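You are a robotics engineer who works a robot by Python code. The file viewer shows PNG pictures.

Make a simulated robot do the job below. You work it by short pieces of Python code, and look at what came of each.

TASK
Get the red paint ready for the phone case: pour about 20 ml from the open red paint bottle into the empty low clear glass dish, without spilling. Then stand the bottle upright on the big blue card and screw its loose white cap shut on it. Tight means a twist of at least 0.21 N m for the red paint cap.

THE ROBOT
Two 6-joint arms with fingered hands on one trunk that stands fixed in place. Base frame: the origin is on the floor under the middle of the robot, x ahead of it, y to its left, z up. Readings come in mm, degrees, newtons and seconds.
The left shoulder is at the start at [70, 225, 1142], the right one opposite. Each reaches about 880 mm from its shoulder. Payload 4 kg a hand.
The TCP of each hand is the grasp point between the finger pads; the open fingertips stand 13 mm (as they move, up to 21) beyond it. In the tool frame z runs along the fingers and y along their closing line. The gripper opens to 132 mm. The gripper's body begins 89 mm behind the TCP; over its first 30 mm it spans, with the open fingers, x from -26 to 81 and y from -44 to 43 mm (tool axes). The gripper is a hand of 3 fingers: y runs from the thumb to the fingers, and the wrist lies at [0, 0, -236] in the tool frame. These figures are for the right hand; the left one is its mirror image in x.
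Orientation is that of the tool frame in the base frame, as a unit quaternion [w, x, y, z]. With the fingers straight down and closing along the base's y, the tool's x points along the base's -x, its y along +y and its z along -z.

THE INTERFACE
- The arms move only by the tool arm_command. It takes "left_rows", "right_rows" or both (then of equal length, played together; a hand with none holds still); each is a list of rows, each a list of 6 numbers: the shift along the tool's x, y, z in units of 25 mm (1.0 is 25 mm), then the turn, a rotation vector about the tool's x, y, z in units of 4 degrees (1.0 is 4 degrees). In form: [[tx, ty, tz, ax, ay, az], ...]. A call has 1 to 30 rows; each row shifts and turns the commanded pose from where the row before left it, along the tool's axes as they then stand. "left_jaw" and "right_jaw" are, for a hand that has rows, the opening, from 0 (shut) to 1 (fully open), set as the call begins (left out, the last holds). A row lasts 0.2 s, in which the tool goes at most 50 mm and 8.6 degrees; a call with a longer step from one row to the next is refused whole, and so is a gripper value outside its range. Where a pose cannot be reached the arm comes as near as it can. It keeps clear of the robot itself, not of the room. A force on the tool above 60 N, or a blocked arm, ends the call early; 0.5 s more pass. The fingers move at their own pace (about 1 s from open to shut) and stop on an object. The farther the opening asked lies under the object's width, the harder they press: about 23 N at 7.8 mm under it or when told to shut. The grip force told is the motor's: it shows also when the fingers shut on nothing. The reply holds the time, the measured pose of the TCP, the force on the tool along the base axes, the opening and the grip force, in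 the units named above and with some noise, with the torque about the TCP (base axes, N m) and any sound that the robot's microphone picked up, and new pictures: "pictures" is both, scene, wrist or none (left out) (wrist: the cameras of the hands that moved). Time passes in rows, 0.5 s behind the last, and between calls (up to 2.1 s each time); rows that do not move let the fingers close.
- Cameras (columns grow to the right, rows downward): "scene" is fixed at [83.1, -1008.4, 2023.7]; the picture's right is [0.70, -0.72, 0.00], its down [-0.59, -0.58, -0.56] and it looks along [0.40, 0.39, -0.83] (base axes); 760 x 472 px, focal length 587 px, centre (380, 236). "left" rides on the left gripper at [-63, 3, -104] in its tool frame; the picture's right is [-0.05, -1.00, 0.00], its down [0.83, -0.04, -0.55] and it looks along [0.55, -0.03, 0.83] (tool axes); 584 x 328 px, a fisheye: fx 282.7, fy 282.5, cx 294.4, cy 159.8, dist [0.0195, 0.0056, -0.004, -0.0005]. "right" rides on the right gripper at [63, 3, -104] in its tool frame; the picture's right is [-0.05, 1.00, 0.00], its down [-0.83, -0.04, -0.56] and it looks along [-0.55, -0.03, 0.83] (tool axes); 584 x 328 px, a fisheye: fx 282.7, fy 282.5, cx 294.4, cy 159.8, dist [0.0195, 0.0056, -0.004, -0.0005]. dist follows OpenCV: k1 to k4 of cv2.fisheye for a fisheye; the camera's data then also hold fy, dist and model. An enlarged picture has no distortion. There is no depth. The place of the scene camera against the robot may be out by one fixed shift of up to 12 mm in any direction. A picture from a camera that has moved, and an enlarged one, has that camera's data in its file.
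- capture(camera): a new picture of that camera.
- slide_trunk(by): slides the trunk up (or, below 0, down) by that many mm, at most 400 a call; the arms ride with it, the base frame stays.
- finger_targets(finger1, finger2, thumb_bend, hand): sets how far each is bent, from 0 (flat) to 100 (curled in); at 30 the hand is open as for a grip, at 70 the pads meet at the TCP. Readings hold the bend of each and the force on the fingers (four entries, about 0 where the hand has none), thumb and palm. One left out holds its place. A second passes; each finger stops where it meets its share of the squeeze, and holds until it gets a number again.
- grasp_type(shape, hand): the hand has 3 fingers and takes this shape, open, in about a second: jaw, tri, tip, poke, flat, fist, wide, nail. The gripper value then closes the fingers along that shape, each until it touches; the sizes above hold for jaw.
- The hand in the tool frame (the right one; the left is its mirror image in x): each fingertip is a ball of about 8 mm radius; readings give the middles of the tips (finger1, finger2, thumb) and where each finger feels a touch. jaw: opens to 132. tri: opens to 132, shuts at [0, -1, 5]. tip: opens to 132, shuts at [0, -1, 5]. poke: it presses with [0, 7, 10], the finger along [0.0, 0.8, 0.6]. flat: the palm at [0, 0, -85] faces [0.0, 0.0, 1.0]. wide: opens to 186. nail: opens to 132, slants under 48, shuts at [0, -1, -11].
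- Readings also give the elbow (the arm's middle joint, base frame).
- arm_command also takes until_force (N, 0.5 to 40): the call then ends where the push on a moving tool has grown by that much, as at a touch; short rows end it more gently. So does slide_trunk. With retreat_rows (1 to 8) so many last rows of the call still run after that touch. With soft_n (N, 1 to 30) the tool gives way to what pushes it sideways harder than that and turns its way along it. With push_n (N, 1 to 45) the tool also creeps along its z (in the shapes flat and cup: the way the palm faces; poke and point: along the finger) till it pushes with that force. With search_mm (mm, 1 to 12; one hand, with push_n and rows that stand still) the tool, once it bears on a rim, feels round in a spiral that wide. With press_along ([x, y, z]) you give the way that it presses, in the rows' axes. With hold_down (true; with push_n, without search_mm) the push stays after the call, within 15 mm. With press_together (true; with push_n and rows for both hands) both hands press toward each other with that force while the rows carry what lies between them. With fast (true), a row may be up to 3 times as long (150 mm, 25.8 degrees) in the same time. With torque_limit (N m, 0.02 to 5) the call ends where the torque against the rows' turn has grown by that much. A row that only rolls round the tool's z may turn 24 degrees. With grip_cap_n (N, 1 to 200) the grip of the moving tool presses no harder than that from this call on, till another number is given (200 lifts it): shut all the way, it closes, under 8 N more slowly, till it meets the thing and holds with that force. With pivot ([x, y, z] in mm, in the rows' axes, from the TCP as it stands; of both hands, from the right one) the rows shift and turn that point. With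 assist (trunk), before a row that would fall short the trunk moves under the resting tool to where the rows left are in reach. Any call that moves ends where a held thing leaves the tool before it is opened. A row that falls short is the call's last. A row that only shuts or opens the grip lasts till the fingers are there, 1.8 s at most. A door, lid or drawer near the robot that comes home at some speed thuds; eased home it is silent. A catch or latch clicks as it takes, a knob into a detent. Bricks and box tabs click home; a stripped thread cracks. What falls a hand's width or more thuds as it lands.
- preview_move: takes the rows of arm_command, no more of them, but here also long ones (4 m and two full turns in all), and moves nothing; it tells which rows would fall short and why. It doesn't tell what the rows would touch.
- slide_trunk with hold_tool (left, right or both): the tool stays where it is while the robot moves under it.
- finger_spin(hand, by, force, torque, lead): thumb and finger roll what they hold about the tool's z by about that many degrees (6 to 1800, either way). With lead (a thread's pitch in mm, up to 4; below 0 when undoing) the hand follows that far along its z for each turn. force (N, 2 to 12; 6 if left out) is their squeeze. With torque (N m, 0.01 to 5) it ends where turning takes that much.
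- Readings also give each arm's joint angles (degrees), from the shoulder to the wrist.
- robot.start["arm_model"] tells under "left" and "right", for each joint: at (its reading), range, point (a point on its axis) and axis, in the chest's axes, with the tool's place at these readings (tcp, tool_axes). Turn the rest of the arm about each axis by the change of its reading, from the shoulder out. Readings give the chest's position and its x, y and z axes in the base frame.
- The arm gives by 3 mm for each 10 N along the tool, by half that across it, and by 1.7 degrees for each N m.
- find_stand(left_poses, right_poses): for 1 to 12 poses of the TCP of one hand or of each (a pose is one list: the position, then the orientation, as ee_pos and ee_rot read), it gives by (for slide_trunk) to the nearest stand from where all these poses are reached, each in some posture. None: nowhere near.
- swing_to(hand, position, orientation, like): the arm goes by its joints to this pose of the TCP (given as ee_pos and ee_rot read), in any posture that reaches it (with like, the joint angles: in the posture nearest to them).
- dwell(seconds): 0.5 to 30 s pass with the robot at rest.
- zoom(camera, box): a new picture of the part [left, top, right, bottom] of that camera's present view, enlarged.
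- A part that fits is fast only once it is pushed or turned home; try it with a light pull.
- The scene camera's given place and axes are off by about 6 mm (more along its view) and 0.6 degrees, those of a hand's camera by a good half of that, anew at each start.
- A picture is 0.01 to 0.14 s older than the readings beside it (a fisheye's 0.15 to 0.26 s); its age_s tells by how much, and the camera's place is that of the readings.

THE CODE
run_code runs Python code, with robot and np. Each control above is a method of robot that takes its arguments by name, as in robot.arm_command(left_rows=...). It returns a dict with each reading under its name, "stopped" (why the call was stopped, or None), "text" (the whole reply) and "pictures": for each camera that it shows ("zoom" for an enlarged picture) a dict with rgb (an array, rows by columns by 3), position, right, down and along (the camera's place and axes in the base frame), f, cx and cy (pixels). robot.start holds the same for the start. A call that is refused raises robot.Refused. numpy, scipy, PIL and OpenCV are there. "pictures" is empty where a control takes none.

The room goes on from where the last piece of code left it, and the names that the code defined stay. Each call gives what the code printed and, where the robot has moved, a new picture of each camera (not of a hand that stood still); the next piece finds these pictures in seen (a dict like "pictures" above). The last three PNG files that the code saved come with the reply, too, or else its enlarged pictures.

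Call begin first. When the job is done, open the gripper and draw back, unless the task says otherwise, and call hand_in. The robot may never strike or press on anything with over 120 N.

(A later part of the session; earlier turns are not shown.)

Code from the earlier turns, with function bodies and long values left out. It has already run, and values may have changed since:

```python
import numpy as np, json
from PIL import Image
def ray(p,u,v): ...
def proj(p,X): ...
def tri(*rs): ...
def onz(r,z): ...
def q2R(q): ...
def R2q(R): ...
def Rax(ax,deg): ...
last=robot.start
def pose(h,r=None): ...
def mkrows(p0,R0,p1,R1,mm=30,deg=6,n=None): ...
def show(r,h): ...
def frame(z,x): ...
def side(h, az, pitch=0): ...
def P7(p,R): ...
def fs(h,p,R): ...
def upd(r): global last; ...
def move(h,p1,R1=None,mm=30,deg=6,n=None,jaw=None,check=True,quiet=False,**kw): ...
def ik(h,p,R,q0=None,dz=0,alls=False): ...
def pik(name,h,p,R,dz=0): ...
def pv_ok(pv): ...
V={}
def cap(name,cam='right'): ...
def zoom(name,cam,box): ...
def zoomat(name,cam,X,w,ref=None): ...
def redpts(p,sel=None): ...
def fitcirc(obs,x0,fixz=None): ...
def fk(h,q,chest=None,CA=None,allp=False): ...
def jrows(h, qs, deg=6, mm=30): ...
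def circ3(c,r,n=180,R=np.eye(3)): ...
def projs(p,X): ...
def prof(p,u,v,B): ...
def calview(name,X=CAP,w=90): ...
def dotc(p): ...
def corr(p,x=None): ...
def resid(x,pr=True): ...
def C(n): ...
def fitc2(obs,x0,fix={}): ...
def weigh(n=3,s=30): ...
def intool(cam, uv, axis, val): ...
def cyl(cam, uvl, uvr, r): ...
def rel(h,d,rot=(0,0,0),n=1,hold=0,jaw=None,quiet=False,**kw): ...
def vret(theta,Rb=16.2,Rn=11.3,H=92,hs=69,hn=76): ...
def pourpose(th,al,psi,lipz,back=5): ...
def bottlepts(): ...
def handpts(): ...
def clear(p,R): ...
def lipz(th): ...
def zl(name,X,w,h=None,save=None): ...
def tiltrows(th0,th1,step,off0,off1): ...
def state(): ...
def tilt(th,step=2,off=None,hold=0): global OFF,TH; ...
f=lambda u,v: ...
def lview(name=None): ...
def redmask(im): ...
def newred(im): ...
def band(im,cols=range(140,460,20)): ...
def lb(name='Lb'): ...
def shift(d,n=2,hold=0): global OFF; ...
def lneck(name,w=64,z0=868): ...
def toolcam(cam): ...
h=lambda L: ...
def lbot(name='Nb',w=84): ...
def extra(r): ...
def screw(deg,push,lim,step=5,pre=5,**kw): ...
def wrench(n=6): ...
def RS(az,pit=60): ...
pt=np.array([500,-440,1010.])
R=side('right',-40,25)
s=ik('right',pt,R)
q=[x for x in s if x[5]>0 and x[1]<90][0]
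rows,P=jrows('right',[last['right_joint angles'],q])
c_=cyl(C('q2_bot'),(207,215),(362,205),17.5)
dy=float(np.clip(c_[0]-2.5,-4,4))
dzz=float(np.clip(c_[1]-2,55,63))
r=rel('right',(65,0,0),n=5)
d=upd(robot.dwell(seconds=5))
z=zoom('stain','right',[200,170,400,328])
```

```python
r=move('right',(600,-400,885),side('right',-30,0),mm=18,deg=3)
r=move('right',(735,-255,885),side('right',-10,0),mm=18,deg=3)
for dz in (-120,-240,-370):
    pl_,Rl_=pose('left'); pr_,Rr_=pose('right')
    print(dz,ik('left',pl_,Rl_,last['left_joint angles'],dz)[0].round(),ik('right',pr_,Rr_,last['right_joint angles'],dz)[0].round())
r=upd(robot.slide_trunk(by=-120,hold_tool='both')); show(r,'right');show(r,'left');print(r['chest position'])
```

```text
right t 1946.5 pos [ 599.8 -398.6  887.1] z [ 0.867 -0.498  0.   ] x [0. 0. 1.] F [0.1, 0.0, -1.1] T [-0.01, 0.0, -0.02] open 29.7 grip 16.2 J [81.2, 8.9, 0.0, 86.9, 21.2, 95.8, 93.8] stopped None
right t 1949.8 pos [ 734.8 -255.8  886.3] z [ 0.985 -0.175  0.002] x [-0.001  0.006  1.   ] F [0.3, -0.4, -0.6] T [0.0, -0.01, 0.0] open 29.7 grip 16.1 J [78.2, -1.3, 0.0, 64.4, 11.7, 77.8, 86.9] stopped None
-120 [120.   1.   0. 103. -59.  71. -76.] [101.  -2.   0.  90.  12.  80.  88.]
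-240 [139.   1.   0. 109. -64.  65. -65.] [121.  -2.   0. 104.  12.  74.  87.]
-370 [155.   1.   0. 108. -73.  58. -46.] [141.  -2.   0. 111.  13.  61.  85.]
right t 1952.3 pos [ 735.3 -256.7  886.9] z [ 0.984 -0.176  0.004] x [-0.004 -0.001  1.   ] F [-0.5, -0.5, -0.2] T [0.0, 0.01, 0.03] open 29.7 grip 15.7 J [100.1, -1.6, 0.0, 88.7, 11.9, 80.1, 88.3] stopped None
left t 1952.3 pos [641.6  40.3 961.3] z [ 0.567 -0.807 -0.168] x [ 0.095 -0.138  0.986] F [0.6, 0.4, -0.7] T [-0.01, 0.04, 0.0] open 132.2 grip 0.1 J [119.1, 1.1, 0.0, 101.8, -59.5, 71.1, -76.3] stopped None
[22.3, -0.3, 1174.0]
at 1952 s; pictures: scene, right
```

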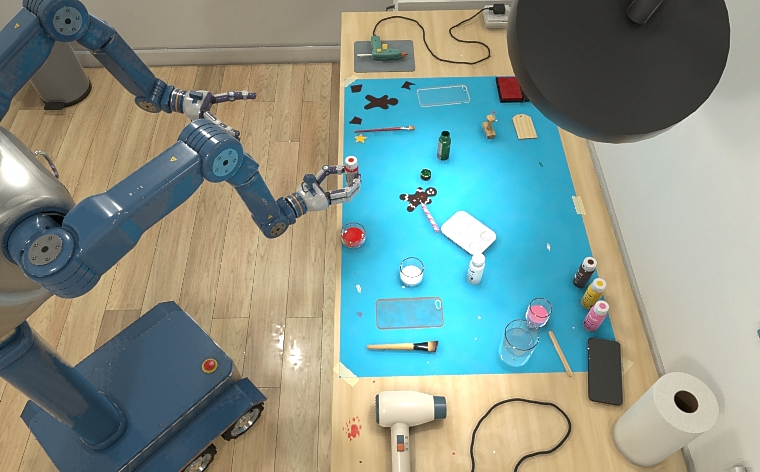

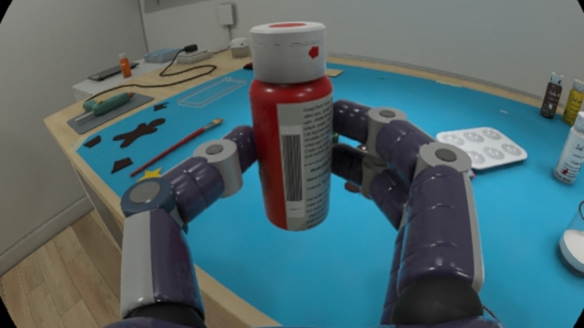

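```python
r=move('left',(720,60,870),side('left',-45,0)@Rax([0,0,1],180),mm=25,deg=5)
r=upd(robot.slide_trunk(by=-250,hold_tool='both')); show(r,'right');show(r,'left');print(r['chest position'])
def RLg(az): return side('left',az,0)@Rax([0,0,1],180)
for bn in ([805,-185],[812,-190],[818,-195]):
  for az in (-53,-56,-59):
    q,e=ik('left',np.r_[np.array(bn)-3*RLg(az)[:2,2],799],RLg(az),[90,-20,0,30,-80,40,-70]); print(bn,az,q.round(1),round(e,1))
p=cap('u'); c_=corr(p)
print('card edge',[onz(ray(c_,*uv),757).round() for uv in [(82,142),(108,183),(200,265),(262,325)]])
Image.fromarray(p['rgb']).resize((1168,656),Image.LANCZOS).save('r.png')
```

```text
left t 1953.9 pos [719.8  61.  868.3] z [ 0.707 -0.707 -0.002] x [ 0.001 -0.002  1.   ] F [-1.3, 0.4, -0.3] T [-0.01, 0.03, 0.03] open 132.2 grip 0.1 J [93.7, 0.5, 0.0, 72.7, -47.3, 75.9, -75.6] stopped None
right t 1958.2 pos [ 736.2 -256.6  887.8] z [ 0.984 -0.176  0.003] x [-0.003 -0.001  1.   ] F [0.6, -0.2, 0.3] T [-0.03, 0.0, 0.03] open 29.7 grip 16.1 J [140.8, -2.3, 0.0, 110.1, 13.3, 60.9, 85.3] stopped None
left t 1958.2 pos [720.7  61.9 868. ] z [ 0.708 -0.706 -0.005] x [ 0.003 -0.004  1.   ] F [0.1, 0.3, -0.5] T [0.02, -0.04, 0.04] open 132.2 grip 0.0 J [132.8, 0.6, 0.0, 97.1, -51.3, 65.9, -64.0] stopped None
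[16.1, -0.8, 922.7]
[805, -185] -53 [ 96.5 -21.1   0.   32.8 -52.2  42.1 -44. ] 0.0
[805, -185] -56 [ 92.5 -19.8   0.   25.  -60.9  42.6 -36.5] 0.0
[805, -185] -59 [ 85.2 -18.6   0.   10.7 -73.4  42.5 -24.6] 2.3
[812, -190] -53 [ 91.5 -20.9   0.   23.1 -58.3  38.7 -38.2] 0.0
[812, -190] -56 [ 85.1 -19.7   0.   10.7 -70.8  38.7 -26.6] 2.8
[812, -190] -59 [ 85.3 -19.    0.   10.7 -73.2  41.4 -24.6] 9.5
[818, -195] -53 [ 85.1 -20.8   0.   10.7 -67.6  35.  -29.2] 3.2
[818, -195] -56 [ 85.3 -20.1   0.   10.7 -70.5  37.8 -26.7] 9.4
[818, -195] -59 [ 85.5 -19.3   0.   10.7 -72.9  40.5 -24.7] 16.0
card edge [array([1073.,   89.,  757.]), array([922., -34., 757.]), array([ 776., -179.,  757.]), array([ 714., -226.,  757.])]
at 1958 s; pictures: scene, right, left, r.png
```

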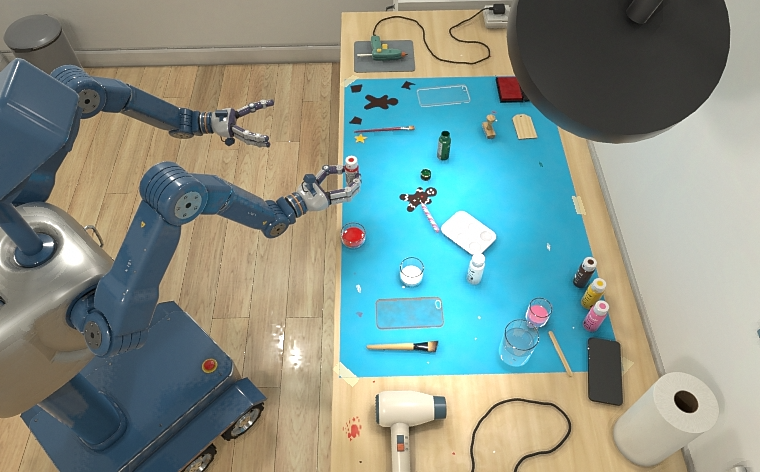

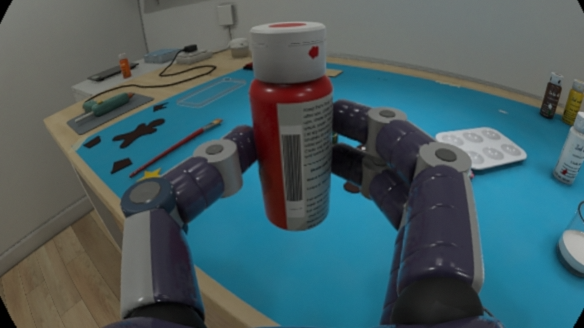

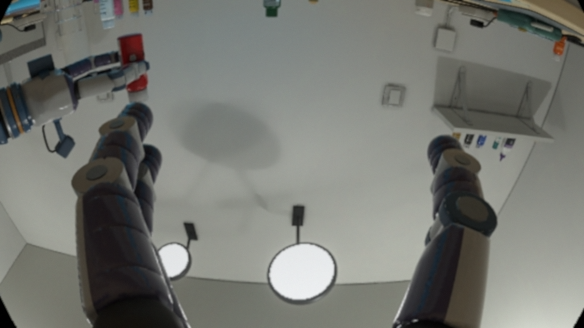

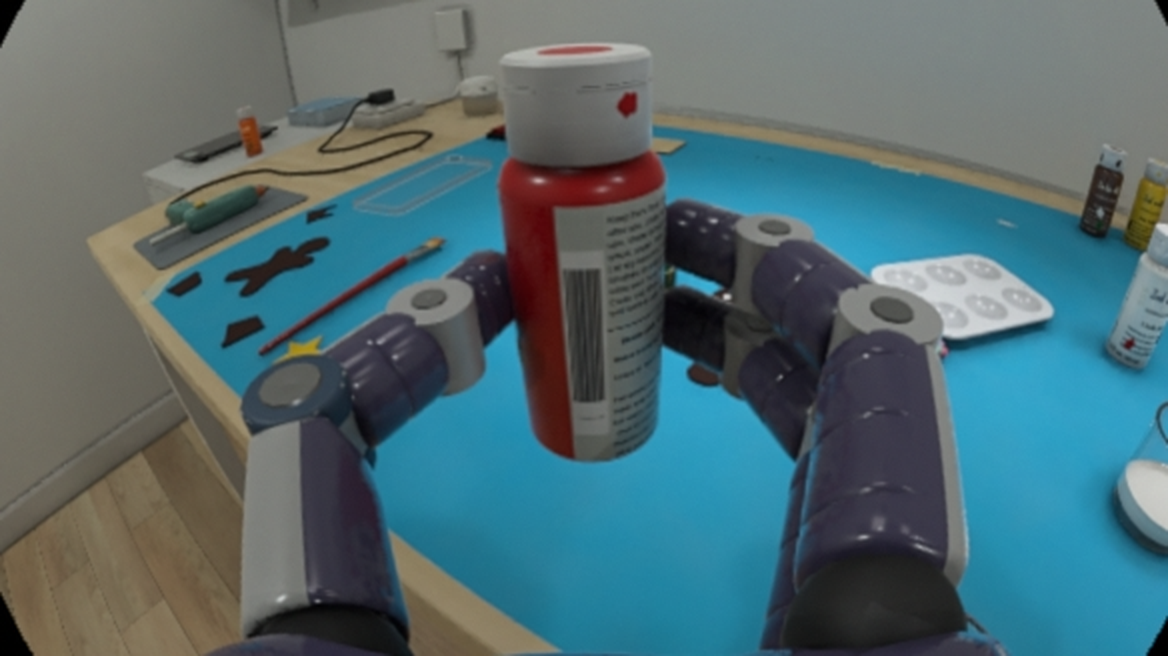

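```python
BN=np.array([809,-188.]); AZL=-53
r=move('right',(690,-300,885),side('right',-15,0),mm=18,deg=3)
p0,R0_=pose('left'); tgt=np.r_[BN-3*RLg(AZL)[:2,2],799]
pre=tgt-90*RLg(AZL)[:,2]
for nm,pp in (('pre',pre),('pre2',tgt-45*RLg(AZL)[:,2]),('tgt',tgt)):
    print(nm,ik('left',pp,RLg(AZL),[90,-20,0,30,-80,40,-70])[0].round(1))
rows=mkrows(p0,R0_,pre,RLg(AZL),n=6)+mkrows(pre,RLg(AZL),tgt+8*RLg(AZL)[:,2],RLg(AZL),n=14)
print(robot.preview_move(left_rows=rows)['text'])
```

```text
right t 1959.4 pos [ 687.7 -301.1  881.9] z [ 0.967 -0.257 -0.002] x [ 0.001 -0.002  1.   ] F [0.1, 0.7, -1.0] T [-0.03, 0.02, 0.0] open 29.7 grip 16.5 J [144.4, 4.3, 0.0, 119.6, 13.2, 67.5, 81.5] stopped None
pre [113.4 -18.6   0.   68.4 -42.   60.  -57.2]
pre2 [106.6 -20.2   0.   53.4 -44.3  51.8 -52.5]
tgt [ 94.  -21.    0.   27.9 -55.1  40.3 -41.2]
left hand would fall short: row 20 (row 20: the arm is stretched; short by 6.0 mm and 0.0 degrees; the last pose is in reach with the trunk moved by -50.0 mm; with assist the robot looks for a place from which the rows are in reach)
left fingertips at the last pose, as now bent (base frame): [[753.0, -240.0, 787.0], [754.0, -240.0, 811.0], [872.0, -150.0, 799.0]]
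at 1959 s; pictures: scene, right, left
```

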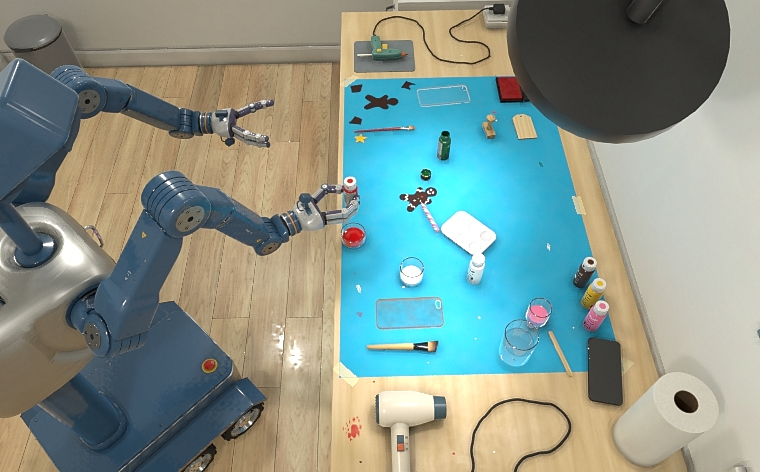

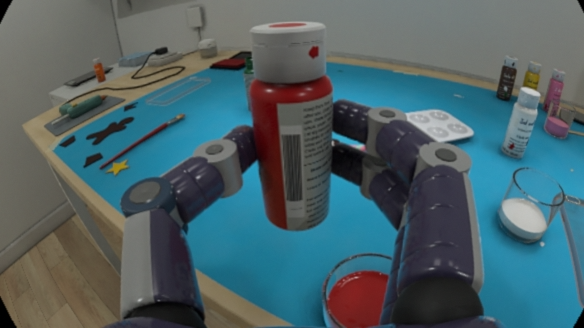

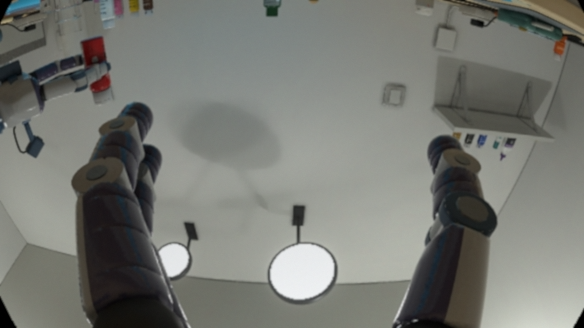

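```python
BN=np.array([807,-185.]); RP=side('right',-12,0)
pt=BN-(RP@np.array([0,0.5,3.5]))[:2]
r=move('right',np.r_[pt,880],RP,mm=18,deg=3)
r=move('right',np.r_[pt,822],RP,mm=10,deg=3)
z=zoom('s10','scene',[310,135,400,205]); Image.fromarray(z['rgb']).save('s.png')
```

```text
right t 1961.9 pos [ 803.8 -183.3  880.3] z [ 0.978 -0.208 -0.001] x [0.002 0.005 1.   ] F [-0.2, -0.4, -0.4] T [0.01, -0.01, 0.0] open 29.7 grip 15.8 J [131.9, -15.0, 0.0, 90.0, 30.6, 50.3, 79.6] stopped None
right t 1964.2 pos [ 803.9 -182.5  823.3] z [ 0.978 -0.207  0.004] x [-0.004 -0.001  1.   ] F [-0.3, 0.1, -2.0] T [0.0, -0.01, 0.01] open 29.7 grip 16.6 J [124.0, -14.4, 0.0, 87.7, 29.3, 56.1, 81.1] stopped None
at 1964 s; pictures: scene, right, s.png
```

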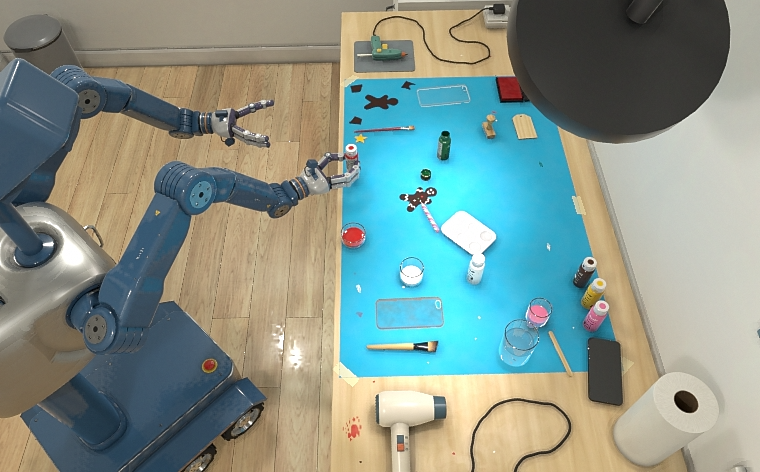

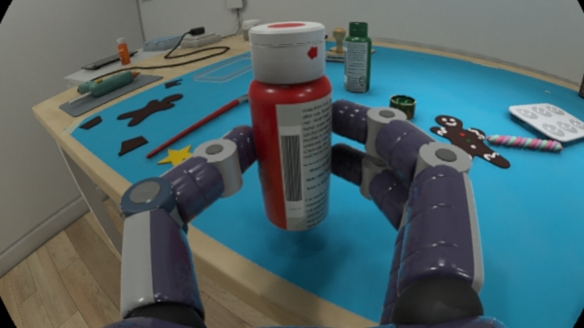

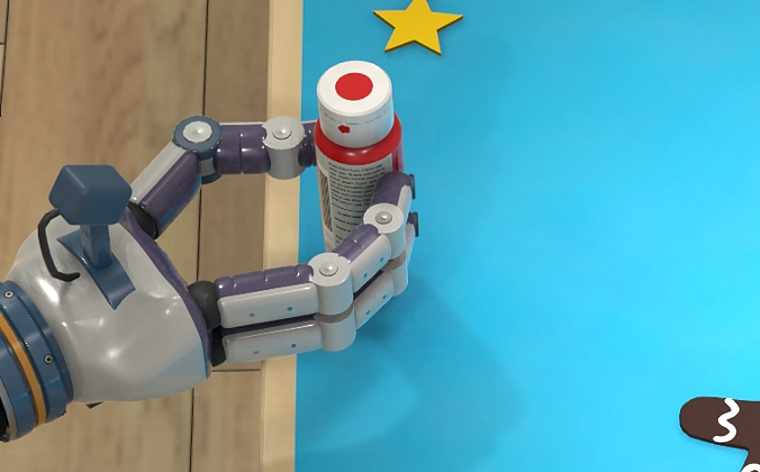

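```python
r=rel('right',(-8,1.5,0),n=4,until_force=3)
r=rel('right',(-24,0,0),n=30,until_force=3)
d=upd(robot.dwell(seconds=2)); print(d['right_mean force'],d['right_ee_pos'])
z=zoom('u2','right',[170,110,430,328]); Image.fromarray(z['rgb']).save('r.png')
```

```text
right t 1965.4 pos [ 802.1 -184.4  814.9] z [ 0.978 -0.208  0.003] x [-0.003  0.     1.   ] F [-0.1, 0.3, -1.2] T [0.01, 0.02, -0.01] open 29.7 grip 15.7 J [122.8, -14.2, 0.0, 87.4, 28.9, 57.0, 81.4] stopped None
right t 1970.1 pos [ 803.4 -184.2  802.1] z [ 0.978 -0.208  0.004] x [-0.004  0.     1.   ] F [-0.2, -0.2, 1.2] T [-0.02, 0.04, 0.02] open 29.7 grip 16.5 J [120.7, -13.9, 0.0, 86.3, 28.5, 58.0, 81.3] stopped stopped in row 21 (right hand): the force on the tool changed by as much as was asked; the commanded pose now lies on the row's line, as far along as the tool got
[-0.24, -0.31, 1.21] [803.4, -184.1, 802.1]
at 1972 s; pictures: scene, right, r.png
```

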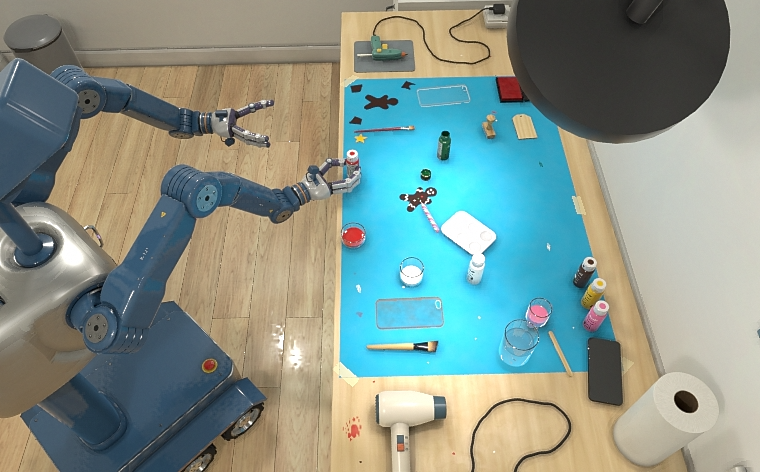

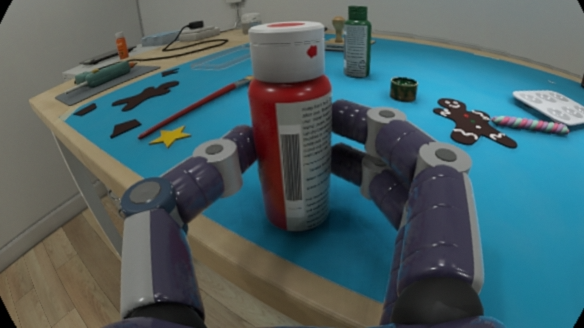

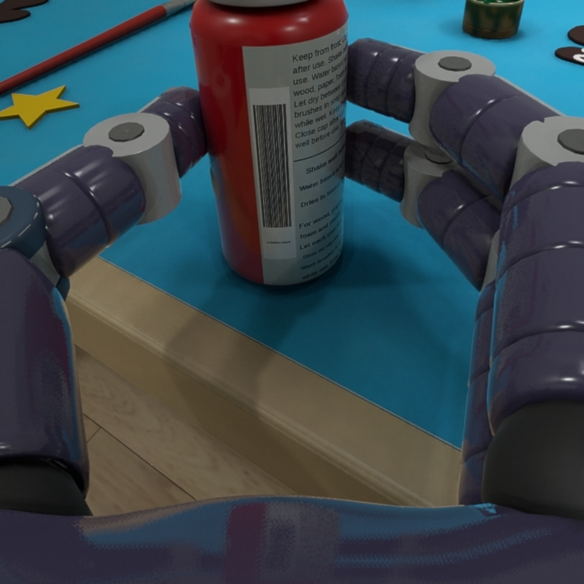

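```python
pr_,Rr_=pose('right'); B2=(pr_+Rr_@np.array([0,0.5,3.5]))[:2]; print(B2)
r=rel('right',(0,0,0),n=3,jaw=0.32)
r=rel('right',(0,0,0),n=3,jaw=0.5)
r=rel('right',(6,0,-55),n=8)
r=move('right',(735,-200,930),side('right',-5,10),mm=20,deg=4)
pt=np.array([725,-215,950.]);R=RS(0,58)
s=ik('right',pt,R); print(s); q=[x for x in s if x[5]<0 and abs(x[4])<90][0]
rows,P=jrows('right',[last['right_joint angles'],q]); print([p.round().tolist() for p,_ in P[::3]])
```

```text
[ 806.719 -185.317]
right t 1973.4 pos [ 803.6 -184.1  801.7] z [ 0.979 -0.205  0.001] x [-0.001  0.     1.   ] F [-1.1, 0.5, 0.2] T [-0.03, -0.01, -0.01] open 42.6 grip 0.0 J [120.7, -13.9, 0.0, 86.2, 28.5, 58.0, 81.3] stopped None
right t 1974.6 pos [ 803.6 -184.1  801.8] z [ 0.978 -0.208  0.003] x [-0.003  0.     1.   ] F [0.2, 0.8, 0.2] T [0.01, 0.0, 0.01] open 65.5 grip 0.1 J [120.7, -13.9, 0.0, 86.2, 28.5, 58.0, 81.3] stopped None
right t 1976.8 pos [ 751.7 -174.   807.4] z [ 0.978 -0.207  0.003] x [-0.003 -0.001  1.   ] F [0.3, -0.4, 0.4] T [0.01, 0.0, -0.05] open 65.5 grip 0.1 J [127.1, -19.5, 0.0, 99.4, 31.1, 63.0, 87.4] stopped None
PREVIEW: right hand would fall short: row 1, 2, 3, 4, 5, 6, 7 (row 1: the arm would meet the robot's body; short by 15.0 mm and 1.0 degrees; another posture of the arm reaches the last pose; with assist the robot looks for a place from which the rows are in reach)
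right fingertips at the last pose, as now bent (base frame): [[738.0, -241.0, 941.0], [734.0, -240.0, 917.0], [742.0, -158.0, 929.0]]
[array([148.222,  -1.31 ,   0.   ,  67.159,   0.751, -47.961, -89.312])]
[[747.0, -174.0, 807.0], [766.0, -168.0, 809.0], [781.0, -162.0, 814.0], [791.0, -157.0, 821.0], [798.0, -154.0, 830.0], [800.0, -153.0, 842.0], [798.0, -155.0, 855.0], [792.0, -160.0, 871.0], [782.0, -168.0, 888.0], [767.0, -180.0, 906.0], [749.0, -195.0, 926.0], [728.0, -213.0, 948.0]]
at 1977 s; pictures: scene, right
```

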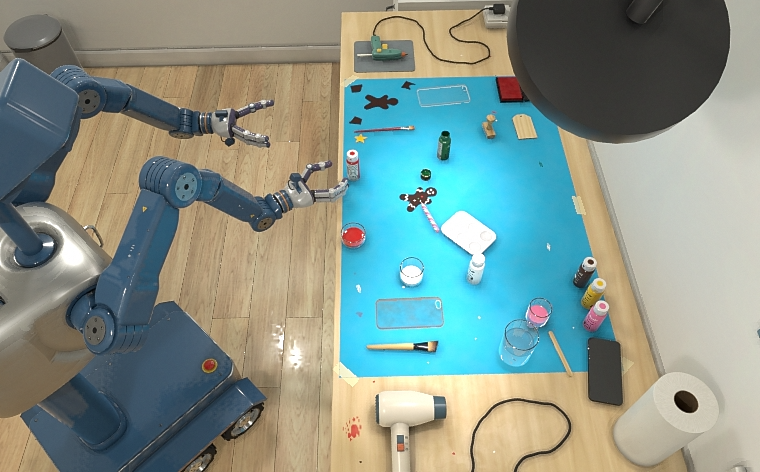

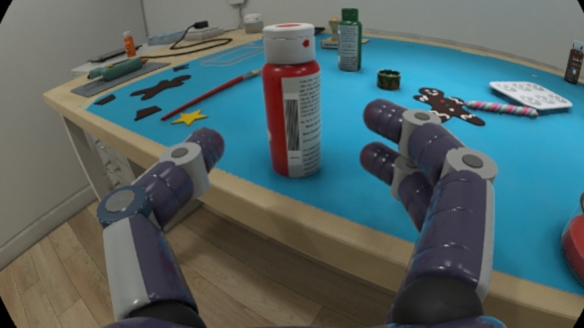

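```python
r=move('right',(748,-195,815),side('right',-2,0),mm=10,deg=2)
if r is not None:
    r=move('right',(745,-225,960),side('right',0,10),mm=20,deg=4)
if r is not None:
    pt=np.array([725,-215,960.]);R=RS(0,58)
    s=ik('right',pt,R); print(s); q=[x for x in s if x[5]<0 and abs(x[4])<90][0]
    rows,P=jrows('right',[last['right_joint angles'],q]); print([p.round().tolist() for p,_ in P[::3]])
```

```text
right t 1978.2 pos [ 746.9 -194.4  815.7] z [ 0.999 -0.037  0.   ] x [0.    0.003 1.   ] F [-0.4, 0.1, -0.1] T [0.0, 0.02, 0.01] open 65.6 grip 0.1 J [129.1, -8.4, 0.0, 104.6, 9.6, 66.4, 91.2] stopped None
right t 1980.3 pos [ 745.1 -223.3  957.4] z [ 0.985  0.005 -0.173] x [ 0.173 -0.004  0.985] F [0.5, 0.0, 0.2] T [0.0, -0.01, 0.04] open 65.6 grip 0.0 J [154.0, 0.2, 0.0, 106.3, -0.7, 33.4, 90.6] stopped None
[array([148.335,  -1.304,   0.   ,  65.549,   0.725, -49.69 , -89.288])]
[[739.0, -225.0, 958.0], [748.0, -225.0, 953.0], [755.0, -225.0, 949.0], [760.0, -224.0, 946.0], [763.0, -224.0, 944.0], [764.0, -223.0, 943.0], [762.0, -222.0, 943.0], [759.0, -221.0, 944.0], [754.0, -220.0, 946.0], [746.0, -218.0, 949.0], [737.0, -217.0, 954.0], [726.0, -215.0, 959.0]]
at 1980 s; pictures: scene, right
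```

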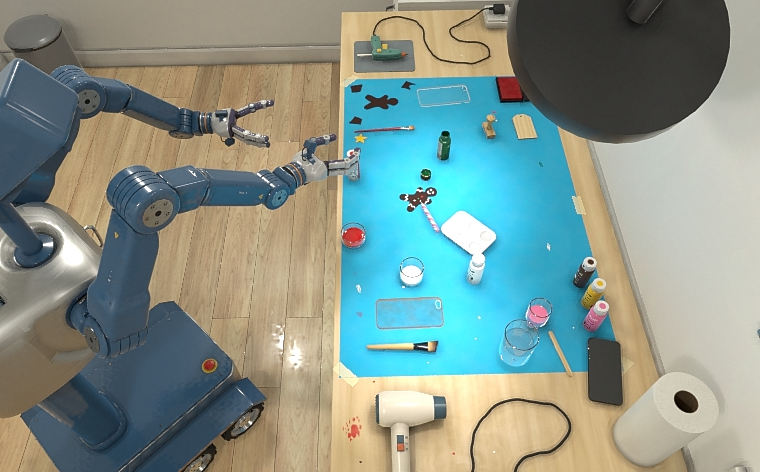

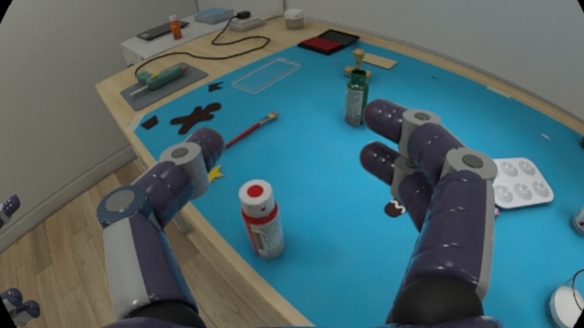

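```python
r=upd(robot.swing_to(hand='right',position=pt.tolist(),orientation=R2q(R),like=q.tolist()));show(r,'right')
tgt=np.r_[B2-3*RLg(AZL)[:2,2],800]; zL=RLg(AZL)[:,2]
r=move('left',tgt-130*zL+[10,8,0],RLg(AZL),mm=20,deg=4,jaw=0.55)
r=move('left',tgt-70*zL,RLg(AZL),mm=10,deg=4,until_force=5)
p=cap('w','left'); z=zoom('w_bot','left',[190,0,400,230]); Image.fromarray(z['rgb'][::-1,::-1]).save('l.png')
z=zoom('s11','scene',[270,110,400,205]); Image.fromarray(z['rgb']).save('s.png')
```

```text
right t 1984.1 pos [ 724.1 -215.2  960.5] z [ 0.529 -0.003 -0.849] x [-0.849  0.003 -0.529] F [0.1, 0.5, 0.0] T [0.0, -0.03, -0.04] open 65.6 grip 0.1 J [149.6, -1.3, 0.0, 67.5, 0.6, -49.1, -89.1] stopped None
left t 1986.2 pos [735.3 -73.  800.2] z [ 0.603 -0.798  0.   ] x [0. 0. 1.] F [0.7, 0.1, -0.9] T [0.03, 0.01, 0.01] open 73.3 grip 0.1 J [117.8, -15.4, 0.0, 79.1, -43.3, 66.2, -60.4] stopped None
left t 1989.0 pos [ 761.3 -124.9  798.4] z [ 0.602 -0.798 -0.001] x [-0.001 -0.001  1.   ] F [0.1, -0.5, 0.3] T [0.0, 0.02, -0.02] open 73.3 grip 0.0 J [112.5, -19.7, 0.0, 66.1, -41.4, 58.4, -56.7] stopped None
at 1989 s; pictures: scene, right, left, l.png, s.png
```

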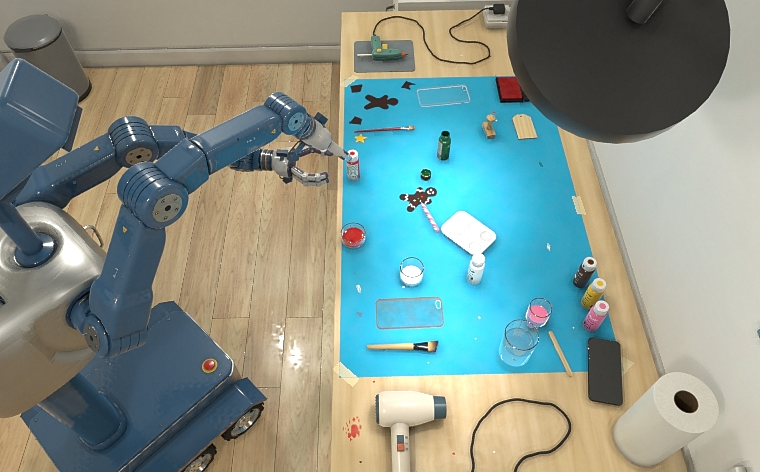

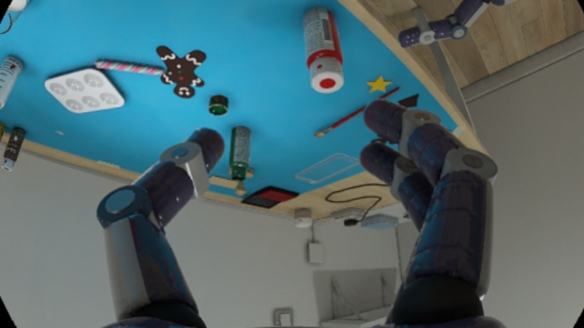

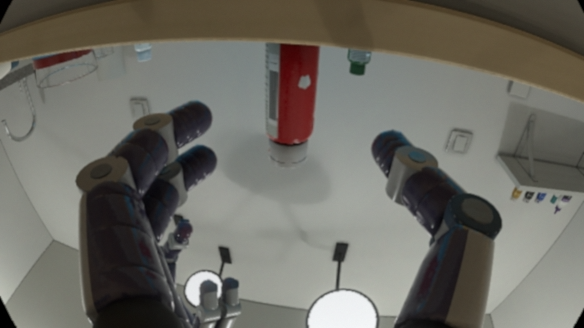

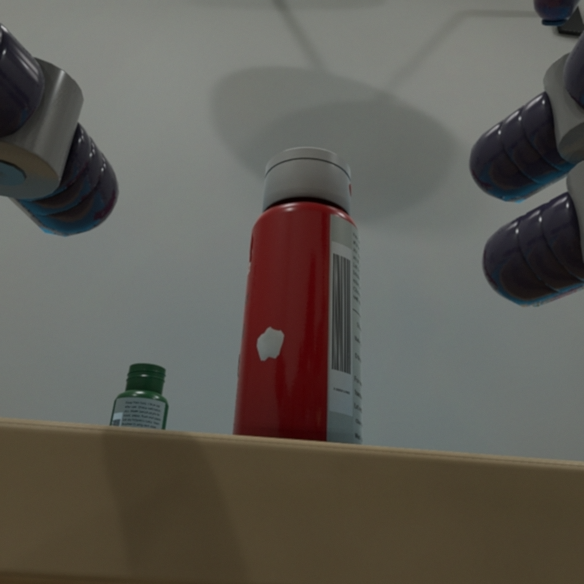

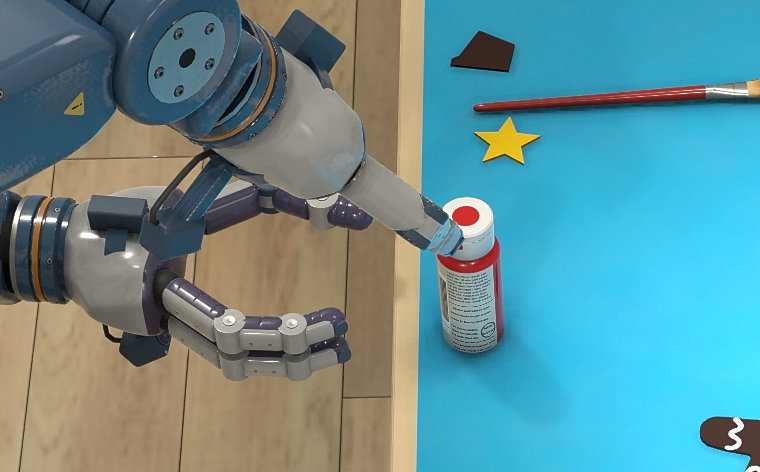

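```python
def cylh(h,cam,uvl,uvr,r):
    p,R=pose(h); ds=[]
    for uv in (uvl,uvr):
        o,d=ray(cam,*uv); o=R.T@(o-p); d=(R.T@d)[1:]; ds.append(d/np.linalg.norm(d))
    ha=np.arccos(ds[0]@ds[1])/2; m=ds[0]+ds[1]; m/=np.linalg.norm(m)
    return (o[1:]+m*r/np.sin(ha)).round(1)
f=lambda u,v:(583-u,583-v)
print(cylh('left',V['w_bot'],f(234,425),f(362,430),17.5),cylh('left',V['w_bot'],f(250,245),f(358,245),17.5))
r=move('left',tgt-22*zL,RLg(AZL),mm=6,until_force=5)
p=cap('w2','left'); z=zoom('w2_bot','left',[190,0,400,230]); Image.fromarray(z['rgb'][::-1,::-1]).save('l.png')
z=zoom('s12','scene',[300,130,385,195]); Image.fromarray(z['rgb']).save('s.png')
z=zoom('w2r','right',[270,0,450,120]); Image.fromarray(z['rgb']).save('r.png')
```

```text
[ 2.9 80.7] [ 2.2 82. ]
left t 1991.5 pos [ 792.7 -165.6  801.9] z [ 0.597 -0.802 -0.001] x [-0.001 -0.001  1.   ] F [0.5, -0.4, -0.3] T [-0.03, -0.02, 0.0] open 73.3 grip 0.0 J [104.1, -21.0, 0.0, 47.4, -46.1, 48.5, -50.1] stopped None
at 1991 s; pictures: scene, left, l.png, s.png, r.png
```

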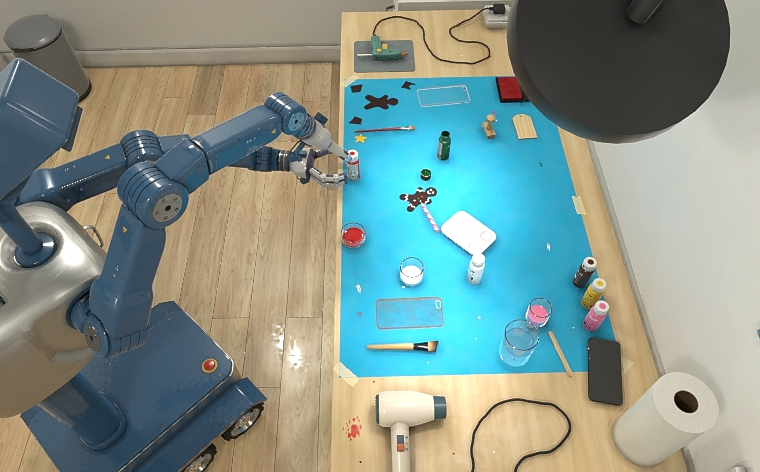

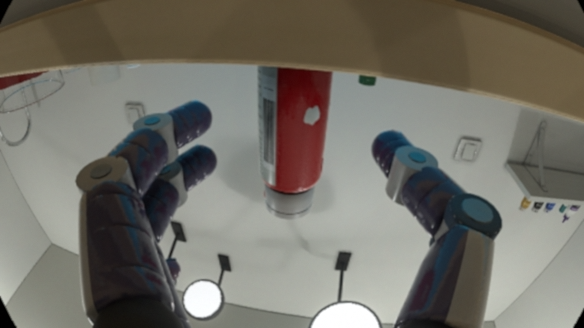

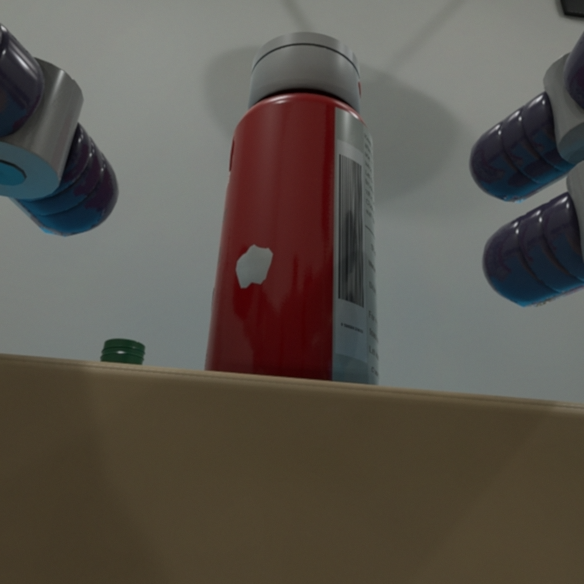

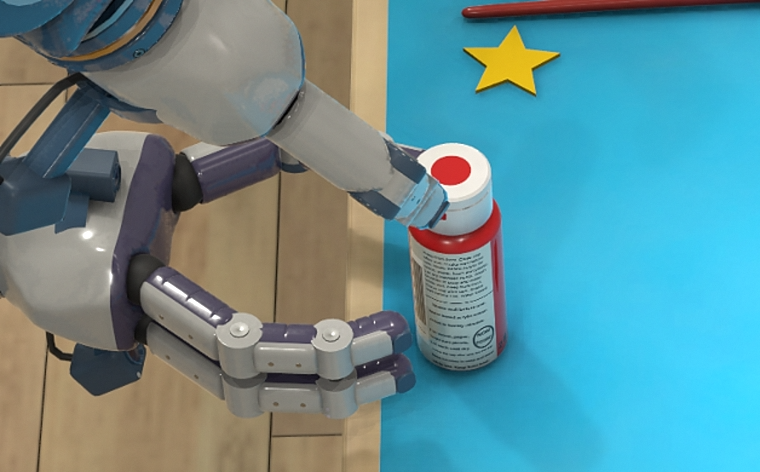

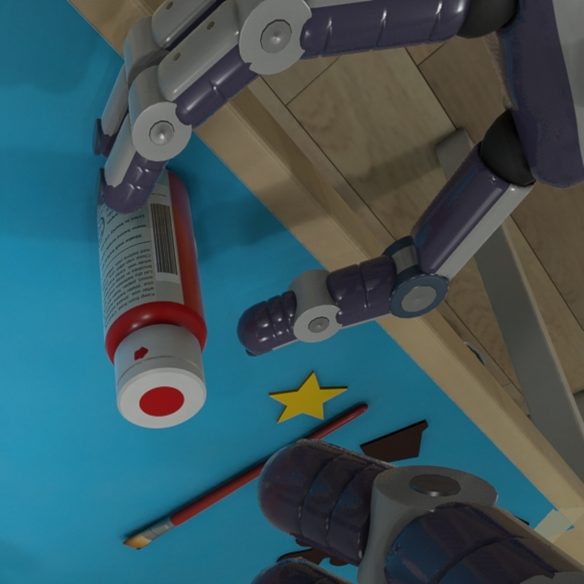

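```python
print(cylh('left',V['w2_bot'],f(206,365),f(378,375),17.5),cylh('left',V['w2_bot'],f(231,145),f(373,145),17.5))
pl_,Rl_=pose('left'); tips=[pl_+Rl_@t for t in last['left_fingertips']]; print(last['left_fingertips'],np.round(tips))
c_=C('w2r'); th=onz(ray(c_,254,329),tips[2][2]); f1=onz(ray(c_,122,194),max(tips[0][2],tips[1][2])); ct=onz(ray(c_,160,401),857)
print(th,f1,ct, Rl_.T@(ct-(th+f1)/2))
s=V['s12']; f1s=onz(ray(s,391,329),814); cts=onz(ray(s,451,170),857); up=tips[0] if tips[0][2]>tips[1][2] else tips[1]
print(Rl_.T@(cts-f1s+up-pl_))
```

```text
[ 2.6 26.6] [ 2.4 23.7]
[[-12.7, 44.1, 5.3], [11.9, 44.4, 5.7], [-0.3, -45.4, 4.2]] [[ 760. -196.  789.]
 [ 760. -197.  814.]
 [ 832. -142.  802.]]
[ 830.11  -142.963  801.655] [ 761.669 -196.784  813.74 ] [ 803.602 -185.474  857.   ] [49.317  3.063 17.089]
[54.858  2.102 23.067]
at 1991 s; pictures: none, as the robot has not moved
```

```python
print(robot.preview_move(left_rows=[[0,2.3/25/5,20.5/25/5,0,0,0]]*5)['text'])
r=rel('left',(0,2.3,20.5),n=6,until_force=5)
r=rel('left',(0,0,0),n=3,jaw=0.34)
z=zoom('w3r','right',[270,0,450,120]); Image.fromarray(z['rgb']).save('r.png')
z=zoom('s13','scene',[300,130,385,195]); Image.fromarray(z['rgb']).save('s.png')
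```

```text
every row is in reach
left fingertips at the last pose, as now bent (base frame): [[770.0, -214.0, 790.0], [770.0, -214.0, 814.0], [841.0, -159.0, 802.0]]
left t 1993.7 pos [ 802.8 -182.6  801.2] z [ 0.59  -0.807 -0.003] x [-0.    -0.003  1.   ] F [0.7, -0.9, 0.4] T [-0.01, 0.0, -0.01] open 73.3 grip 0.0 J [98.7, -21.4, 0.0, 36.5, -51.0, 43.7, -45.2] stopped None
left t 1995.0 pos [ 802.4 -182.5  801.5] z [ 0.593 -0.805 -0.003] x [-0.    -0.003  1.   ] F [0.1, 0.6, 0.7] T [-0.01, 0.03, 0.02] open 44.9 grip 0.1 J [98.9, -21.4, 0.0, 36.8, -50.8, 43.8, -45.3] stopped None
at 1995 s; pictures: scene, left, r.png, s.png
```

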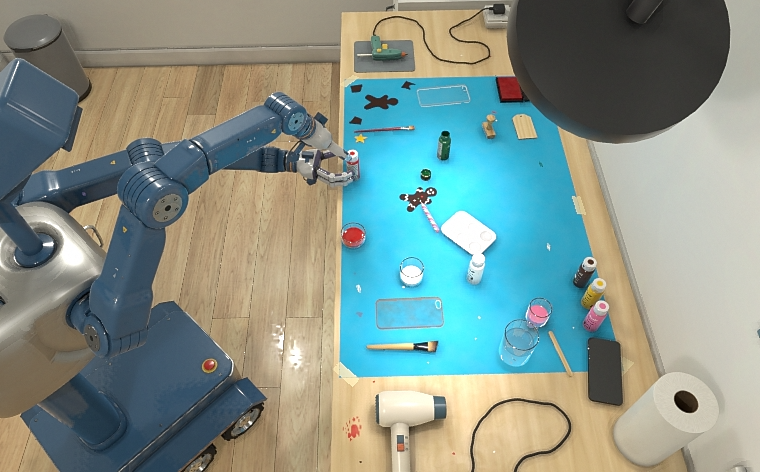

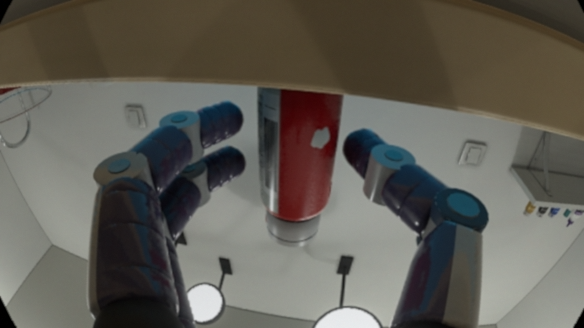

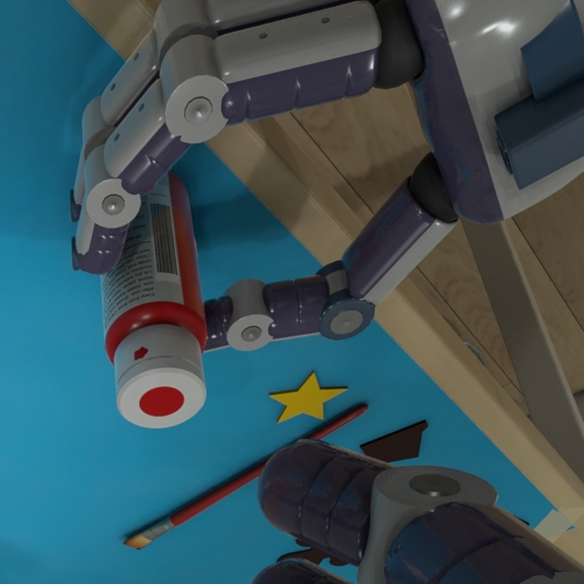

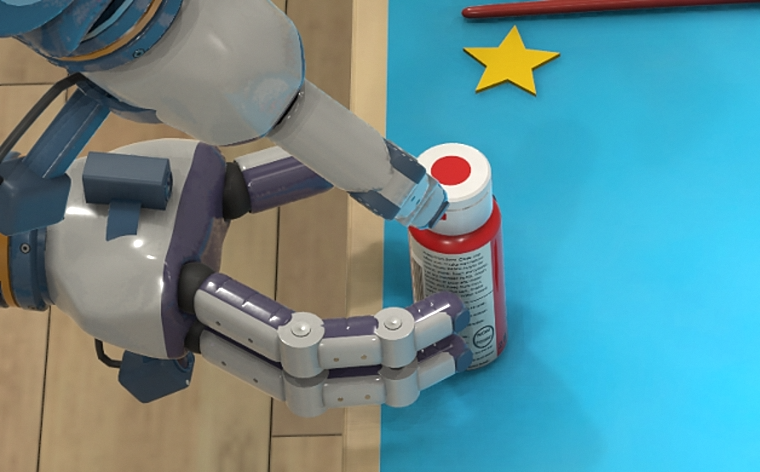

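```python
r=rel('left',(0,-1.7,0),n=2,hold=1)
r=rel('left',(0,0,0),n=7,jaw=0.0); print(r['left_touch'],r['left_finger forces'],r['left_fingertips'],r['left_mean force'])
z=zoom('w4r','right',[270,0,450,120]); Image.fromarray(z['rgb']).save('r.png'); 
print(onz(ray(corr(z),160,401),857))
for pit in (58,62,66):
    for az in (3,-12): print(pit,az,ik('right',np.r_[B2,851],RS(az,pit),last['right_joint angles'])[0].round(1))
```

```text
left t 1995.9 pos [ 803.7 -182.   801.6] z [ 0.592 -0.806 -0.004] x [ 0.001 -0.005  1.   ] F [-0.1, 0.3, -1.1] T [0.0, 0.0, -0.01] open 44.9 grip 0.0 J [98.2, -21.3, 0.0, 35.6, -51.6, 43.4, -44.6] stopped None
left t 1998.3 pos [ 803.6 -182.1  801.8] z [ 0.592 -0.806 -0.004] x [ 0.001 -0.005  1.   ] F [0.5, 0.2, 0.3] T [0.02, 0.01, -0.03] open 30.2 grip 23.4 J [98.3, -21.3, 0.0, 35.6, -51.6, 43.4, -44.6] stopped None
[[-12.1, 16.4, 4.4], [11.9, 16.2, 5.4], [-0.1, -15.7, 3.3]] [10.2, 10.2, 0.1, 0.0, 20.4, 0.0] [[-12.3, 21.9, 4.8], [13.6, 22.0, 5.0], [0.2, -22.1, 3.4]] [0.07, 0.07, -0.17]
[ 803.511 -185.482  857.   ]
58 3 [125.5  -3.4   0.   44.8   2.3 -47.6 -90.7]
58 -12 [124.   -6.6   0.   41.5  -7.9 -50.9 -68.2]
62 3 [120.3  -3.3   0.   33.3   1.7 -57.9 -90.3]
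62 -12 [118.1  -5.9   0.   28.8  -6.4 -61.4 -70.3]
66 3 [109.4  -3.2   0.   10.7   0.9 -73.2 -89.9]
66 -12 [109.4  -5.4   0.   10.7  -5.5 -73.9 -72.2]
at 1998 s; pictures: scene, left, r.png
```

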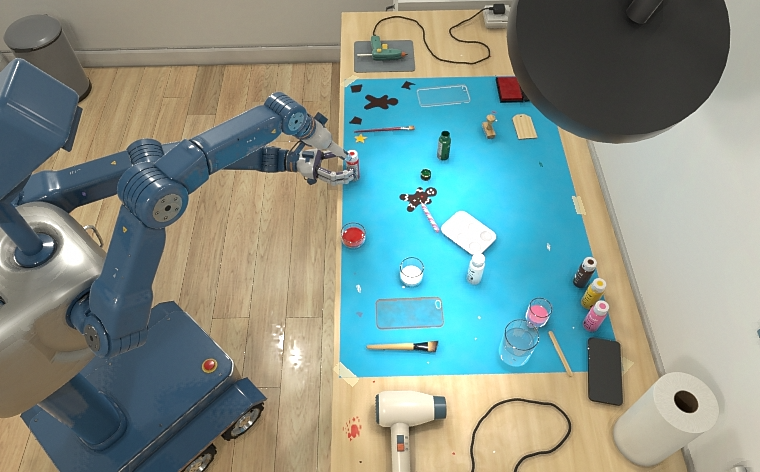

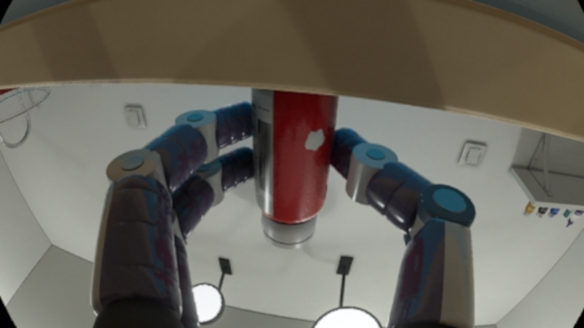

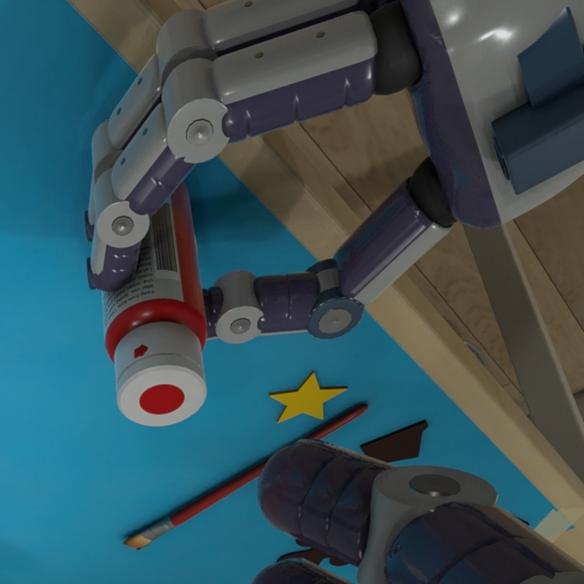

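```python
CC=np.array([804.5,-185.5,848.])
RT=RS(12,60.5); tg=CC-RT@np.array([0,1.5,4.7])
r=move('right',tg-75*RT[:,2],RT,mm=15,deg=3,jaw=0.38)
r=move('right',tg-28*RT[:,2],RT,mm=6,until_force=5)
p=cap('x'); z=zoom('x_cap','right',[200,30,390,220]); Image.fromarray(z['rgb']).save('r.png')
z=zoom('s14','scene',[310,125,380,190]); Image.fromarray(z['rgb']).save('s.png')
z=zoom('xl','left',[200,170,380,328]); Image.fromarray(z['rgb'][::-1,::-1]).save('l.png')
```

```text
right t 1999.9 pos [ 767.8 -193.2  916.3] z [ 0.477  0.104 -0.873] x [-0.853 -0.185 -0.489] F [0.6, -0.1, 0.1] T [-0.02, 0.01, -0.03] open 50.5 grip 0.0 J [136.5, -0.7, 0.0, 51.9, 7.4, -55.0, -104.2] stopped None
right t 2002.1 pos [ 788.9 -192.   878. ] z [ 0.477  0.104 -0.873] x [-0.853 -0.185 -0.489] F [0.2, -0.1, 0.3] T [-0.03, 0.01, 0.03] open 50.5 grip 0.1 J [130.1, -0.9, 0.0, 47.4, 7.5, -53.0, -104.3] stopped None
at 2002 s; pictures: scene, right, r.png, s.png, l.png
```

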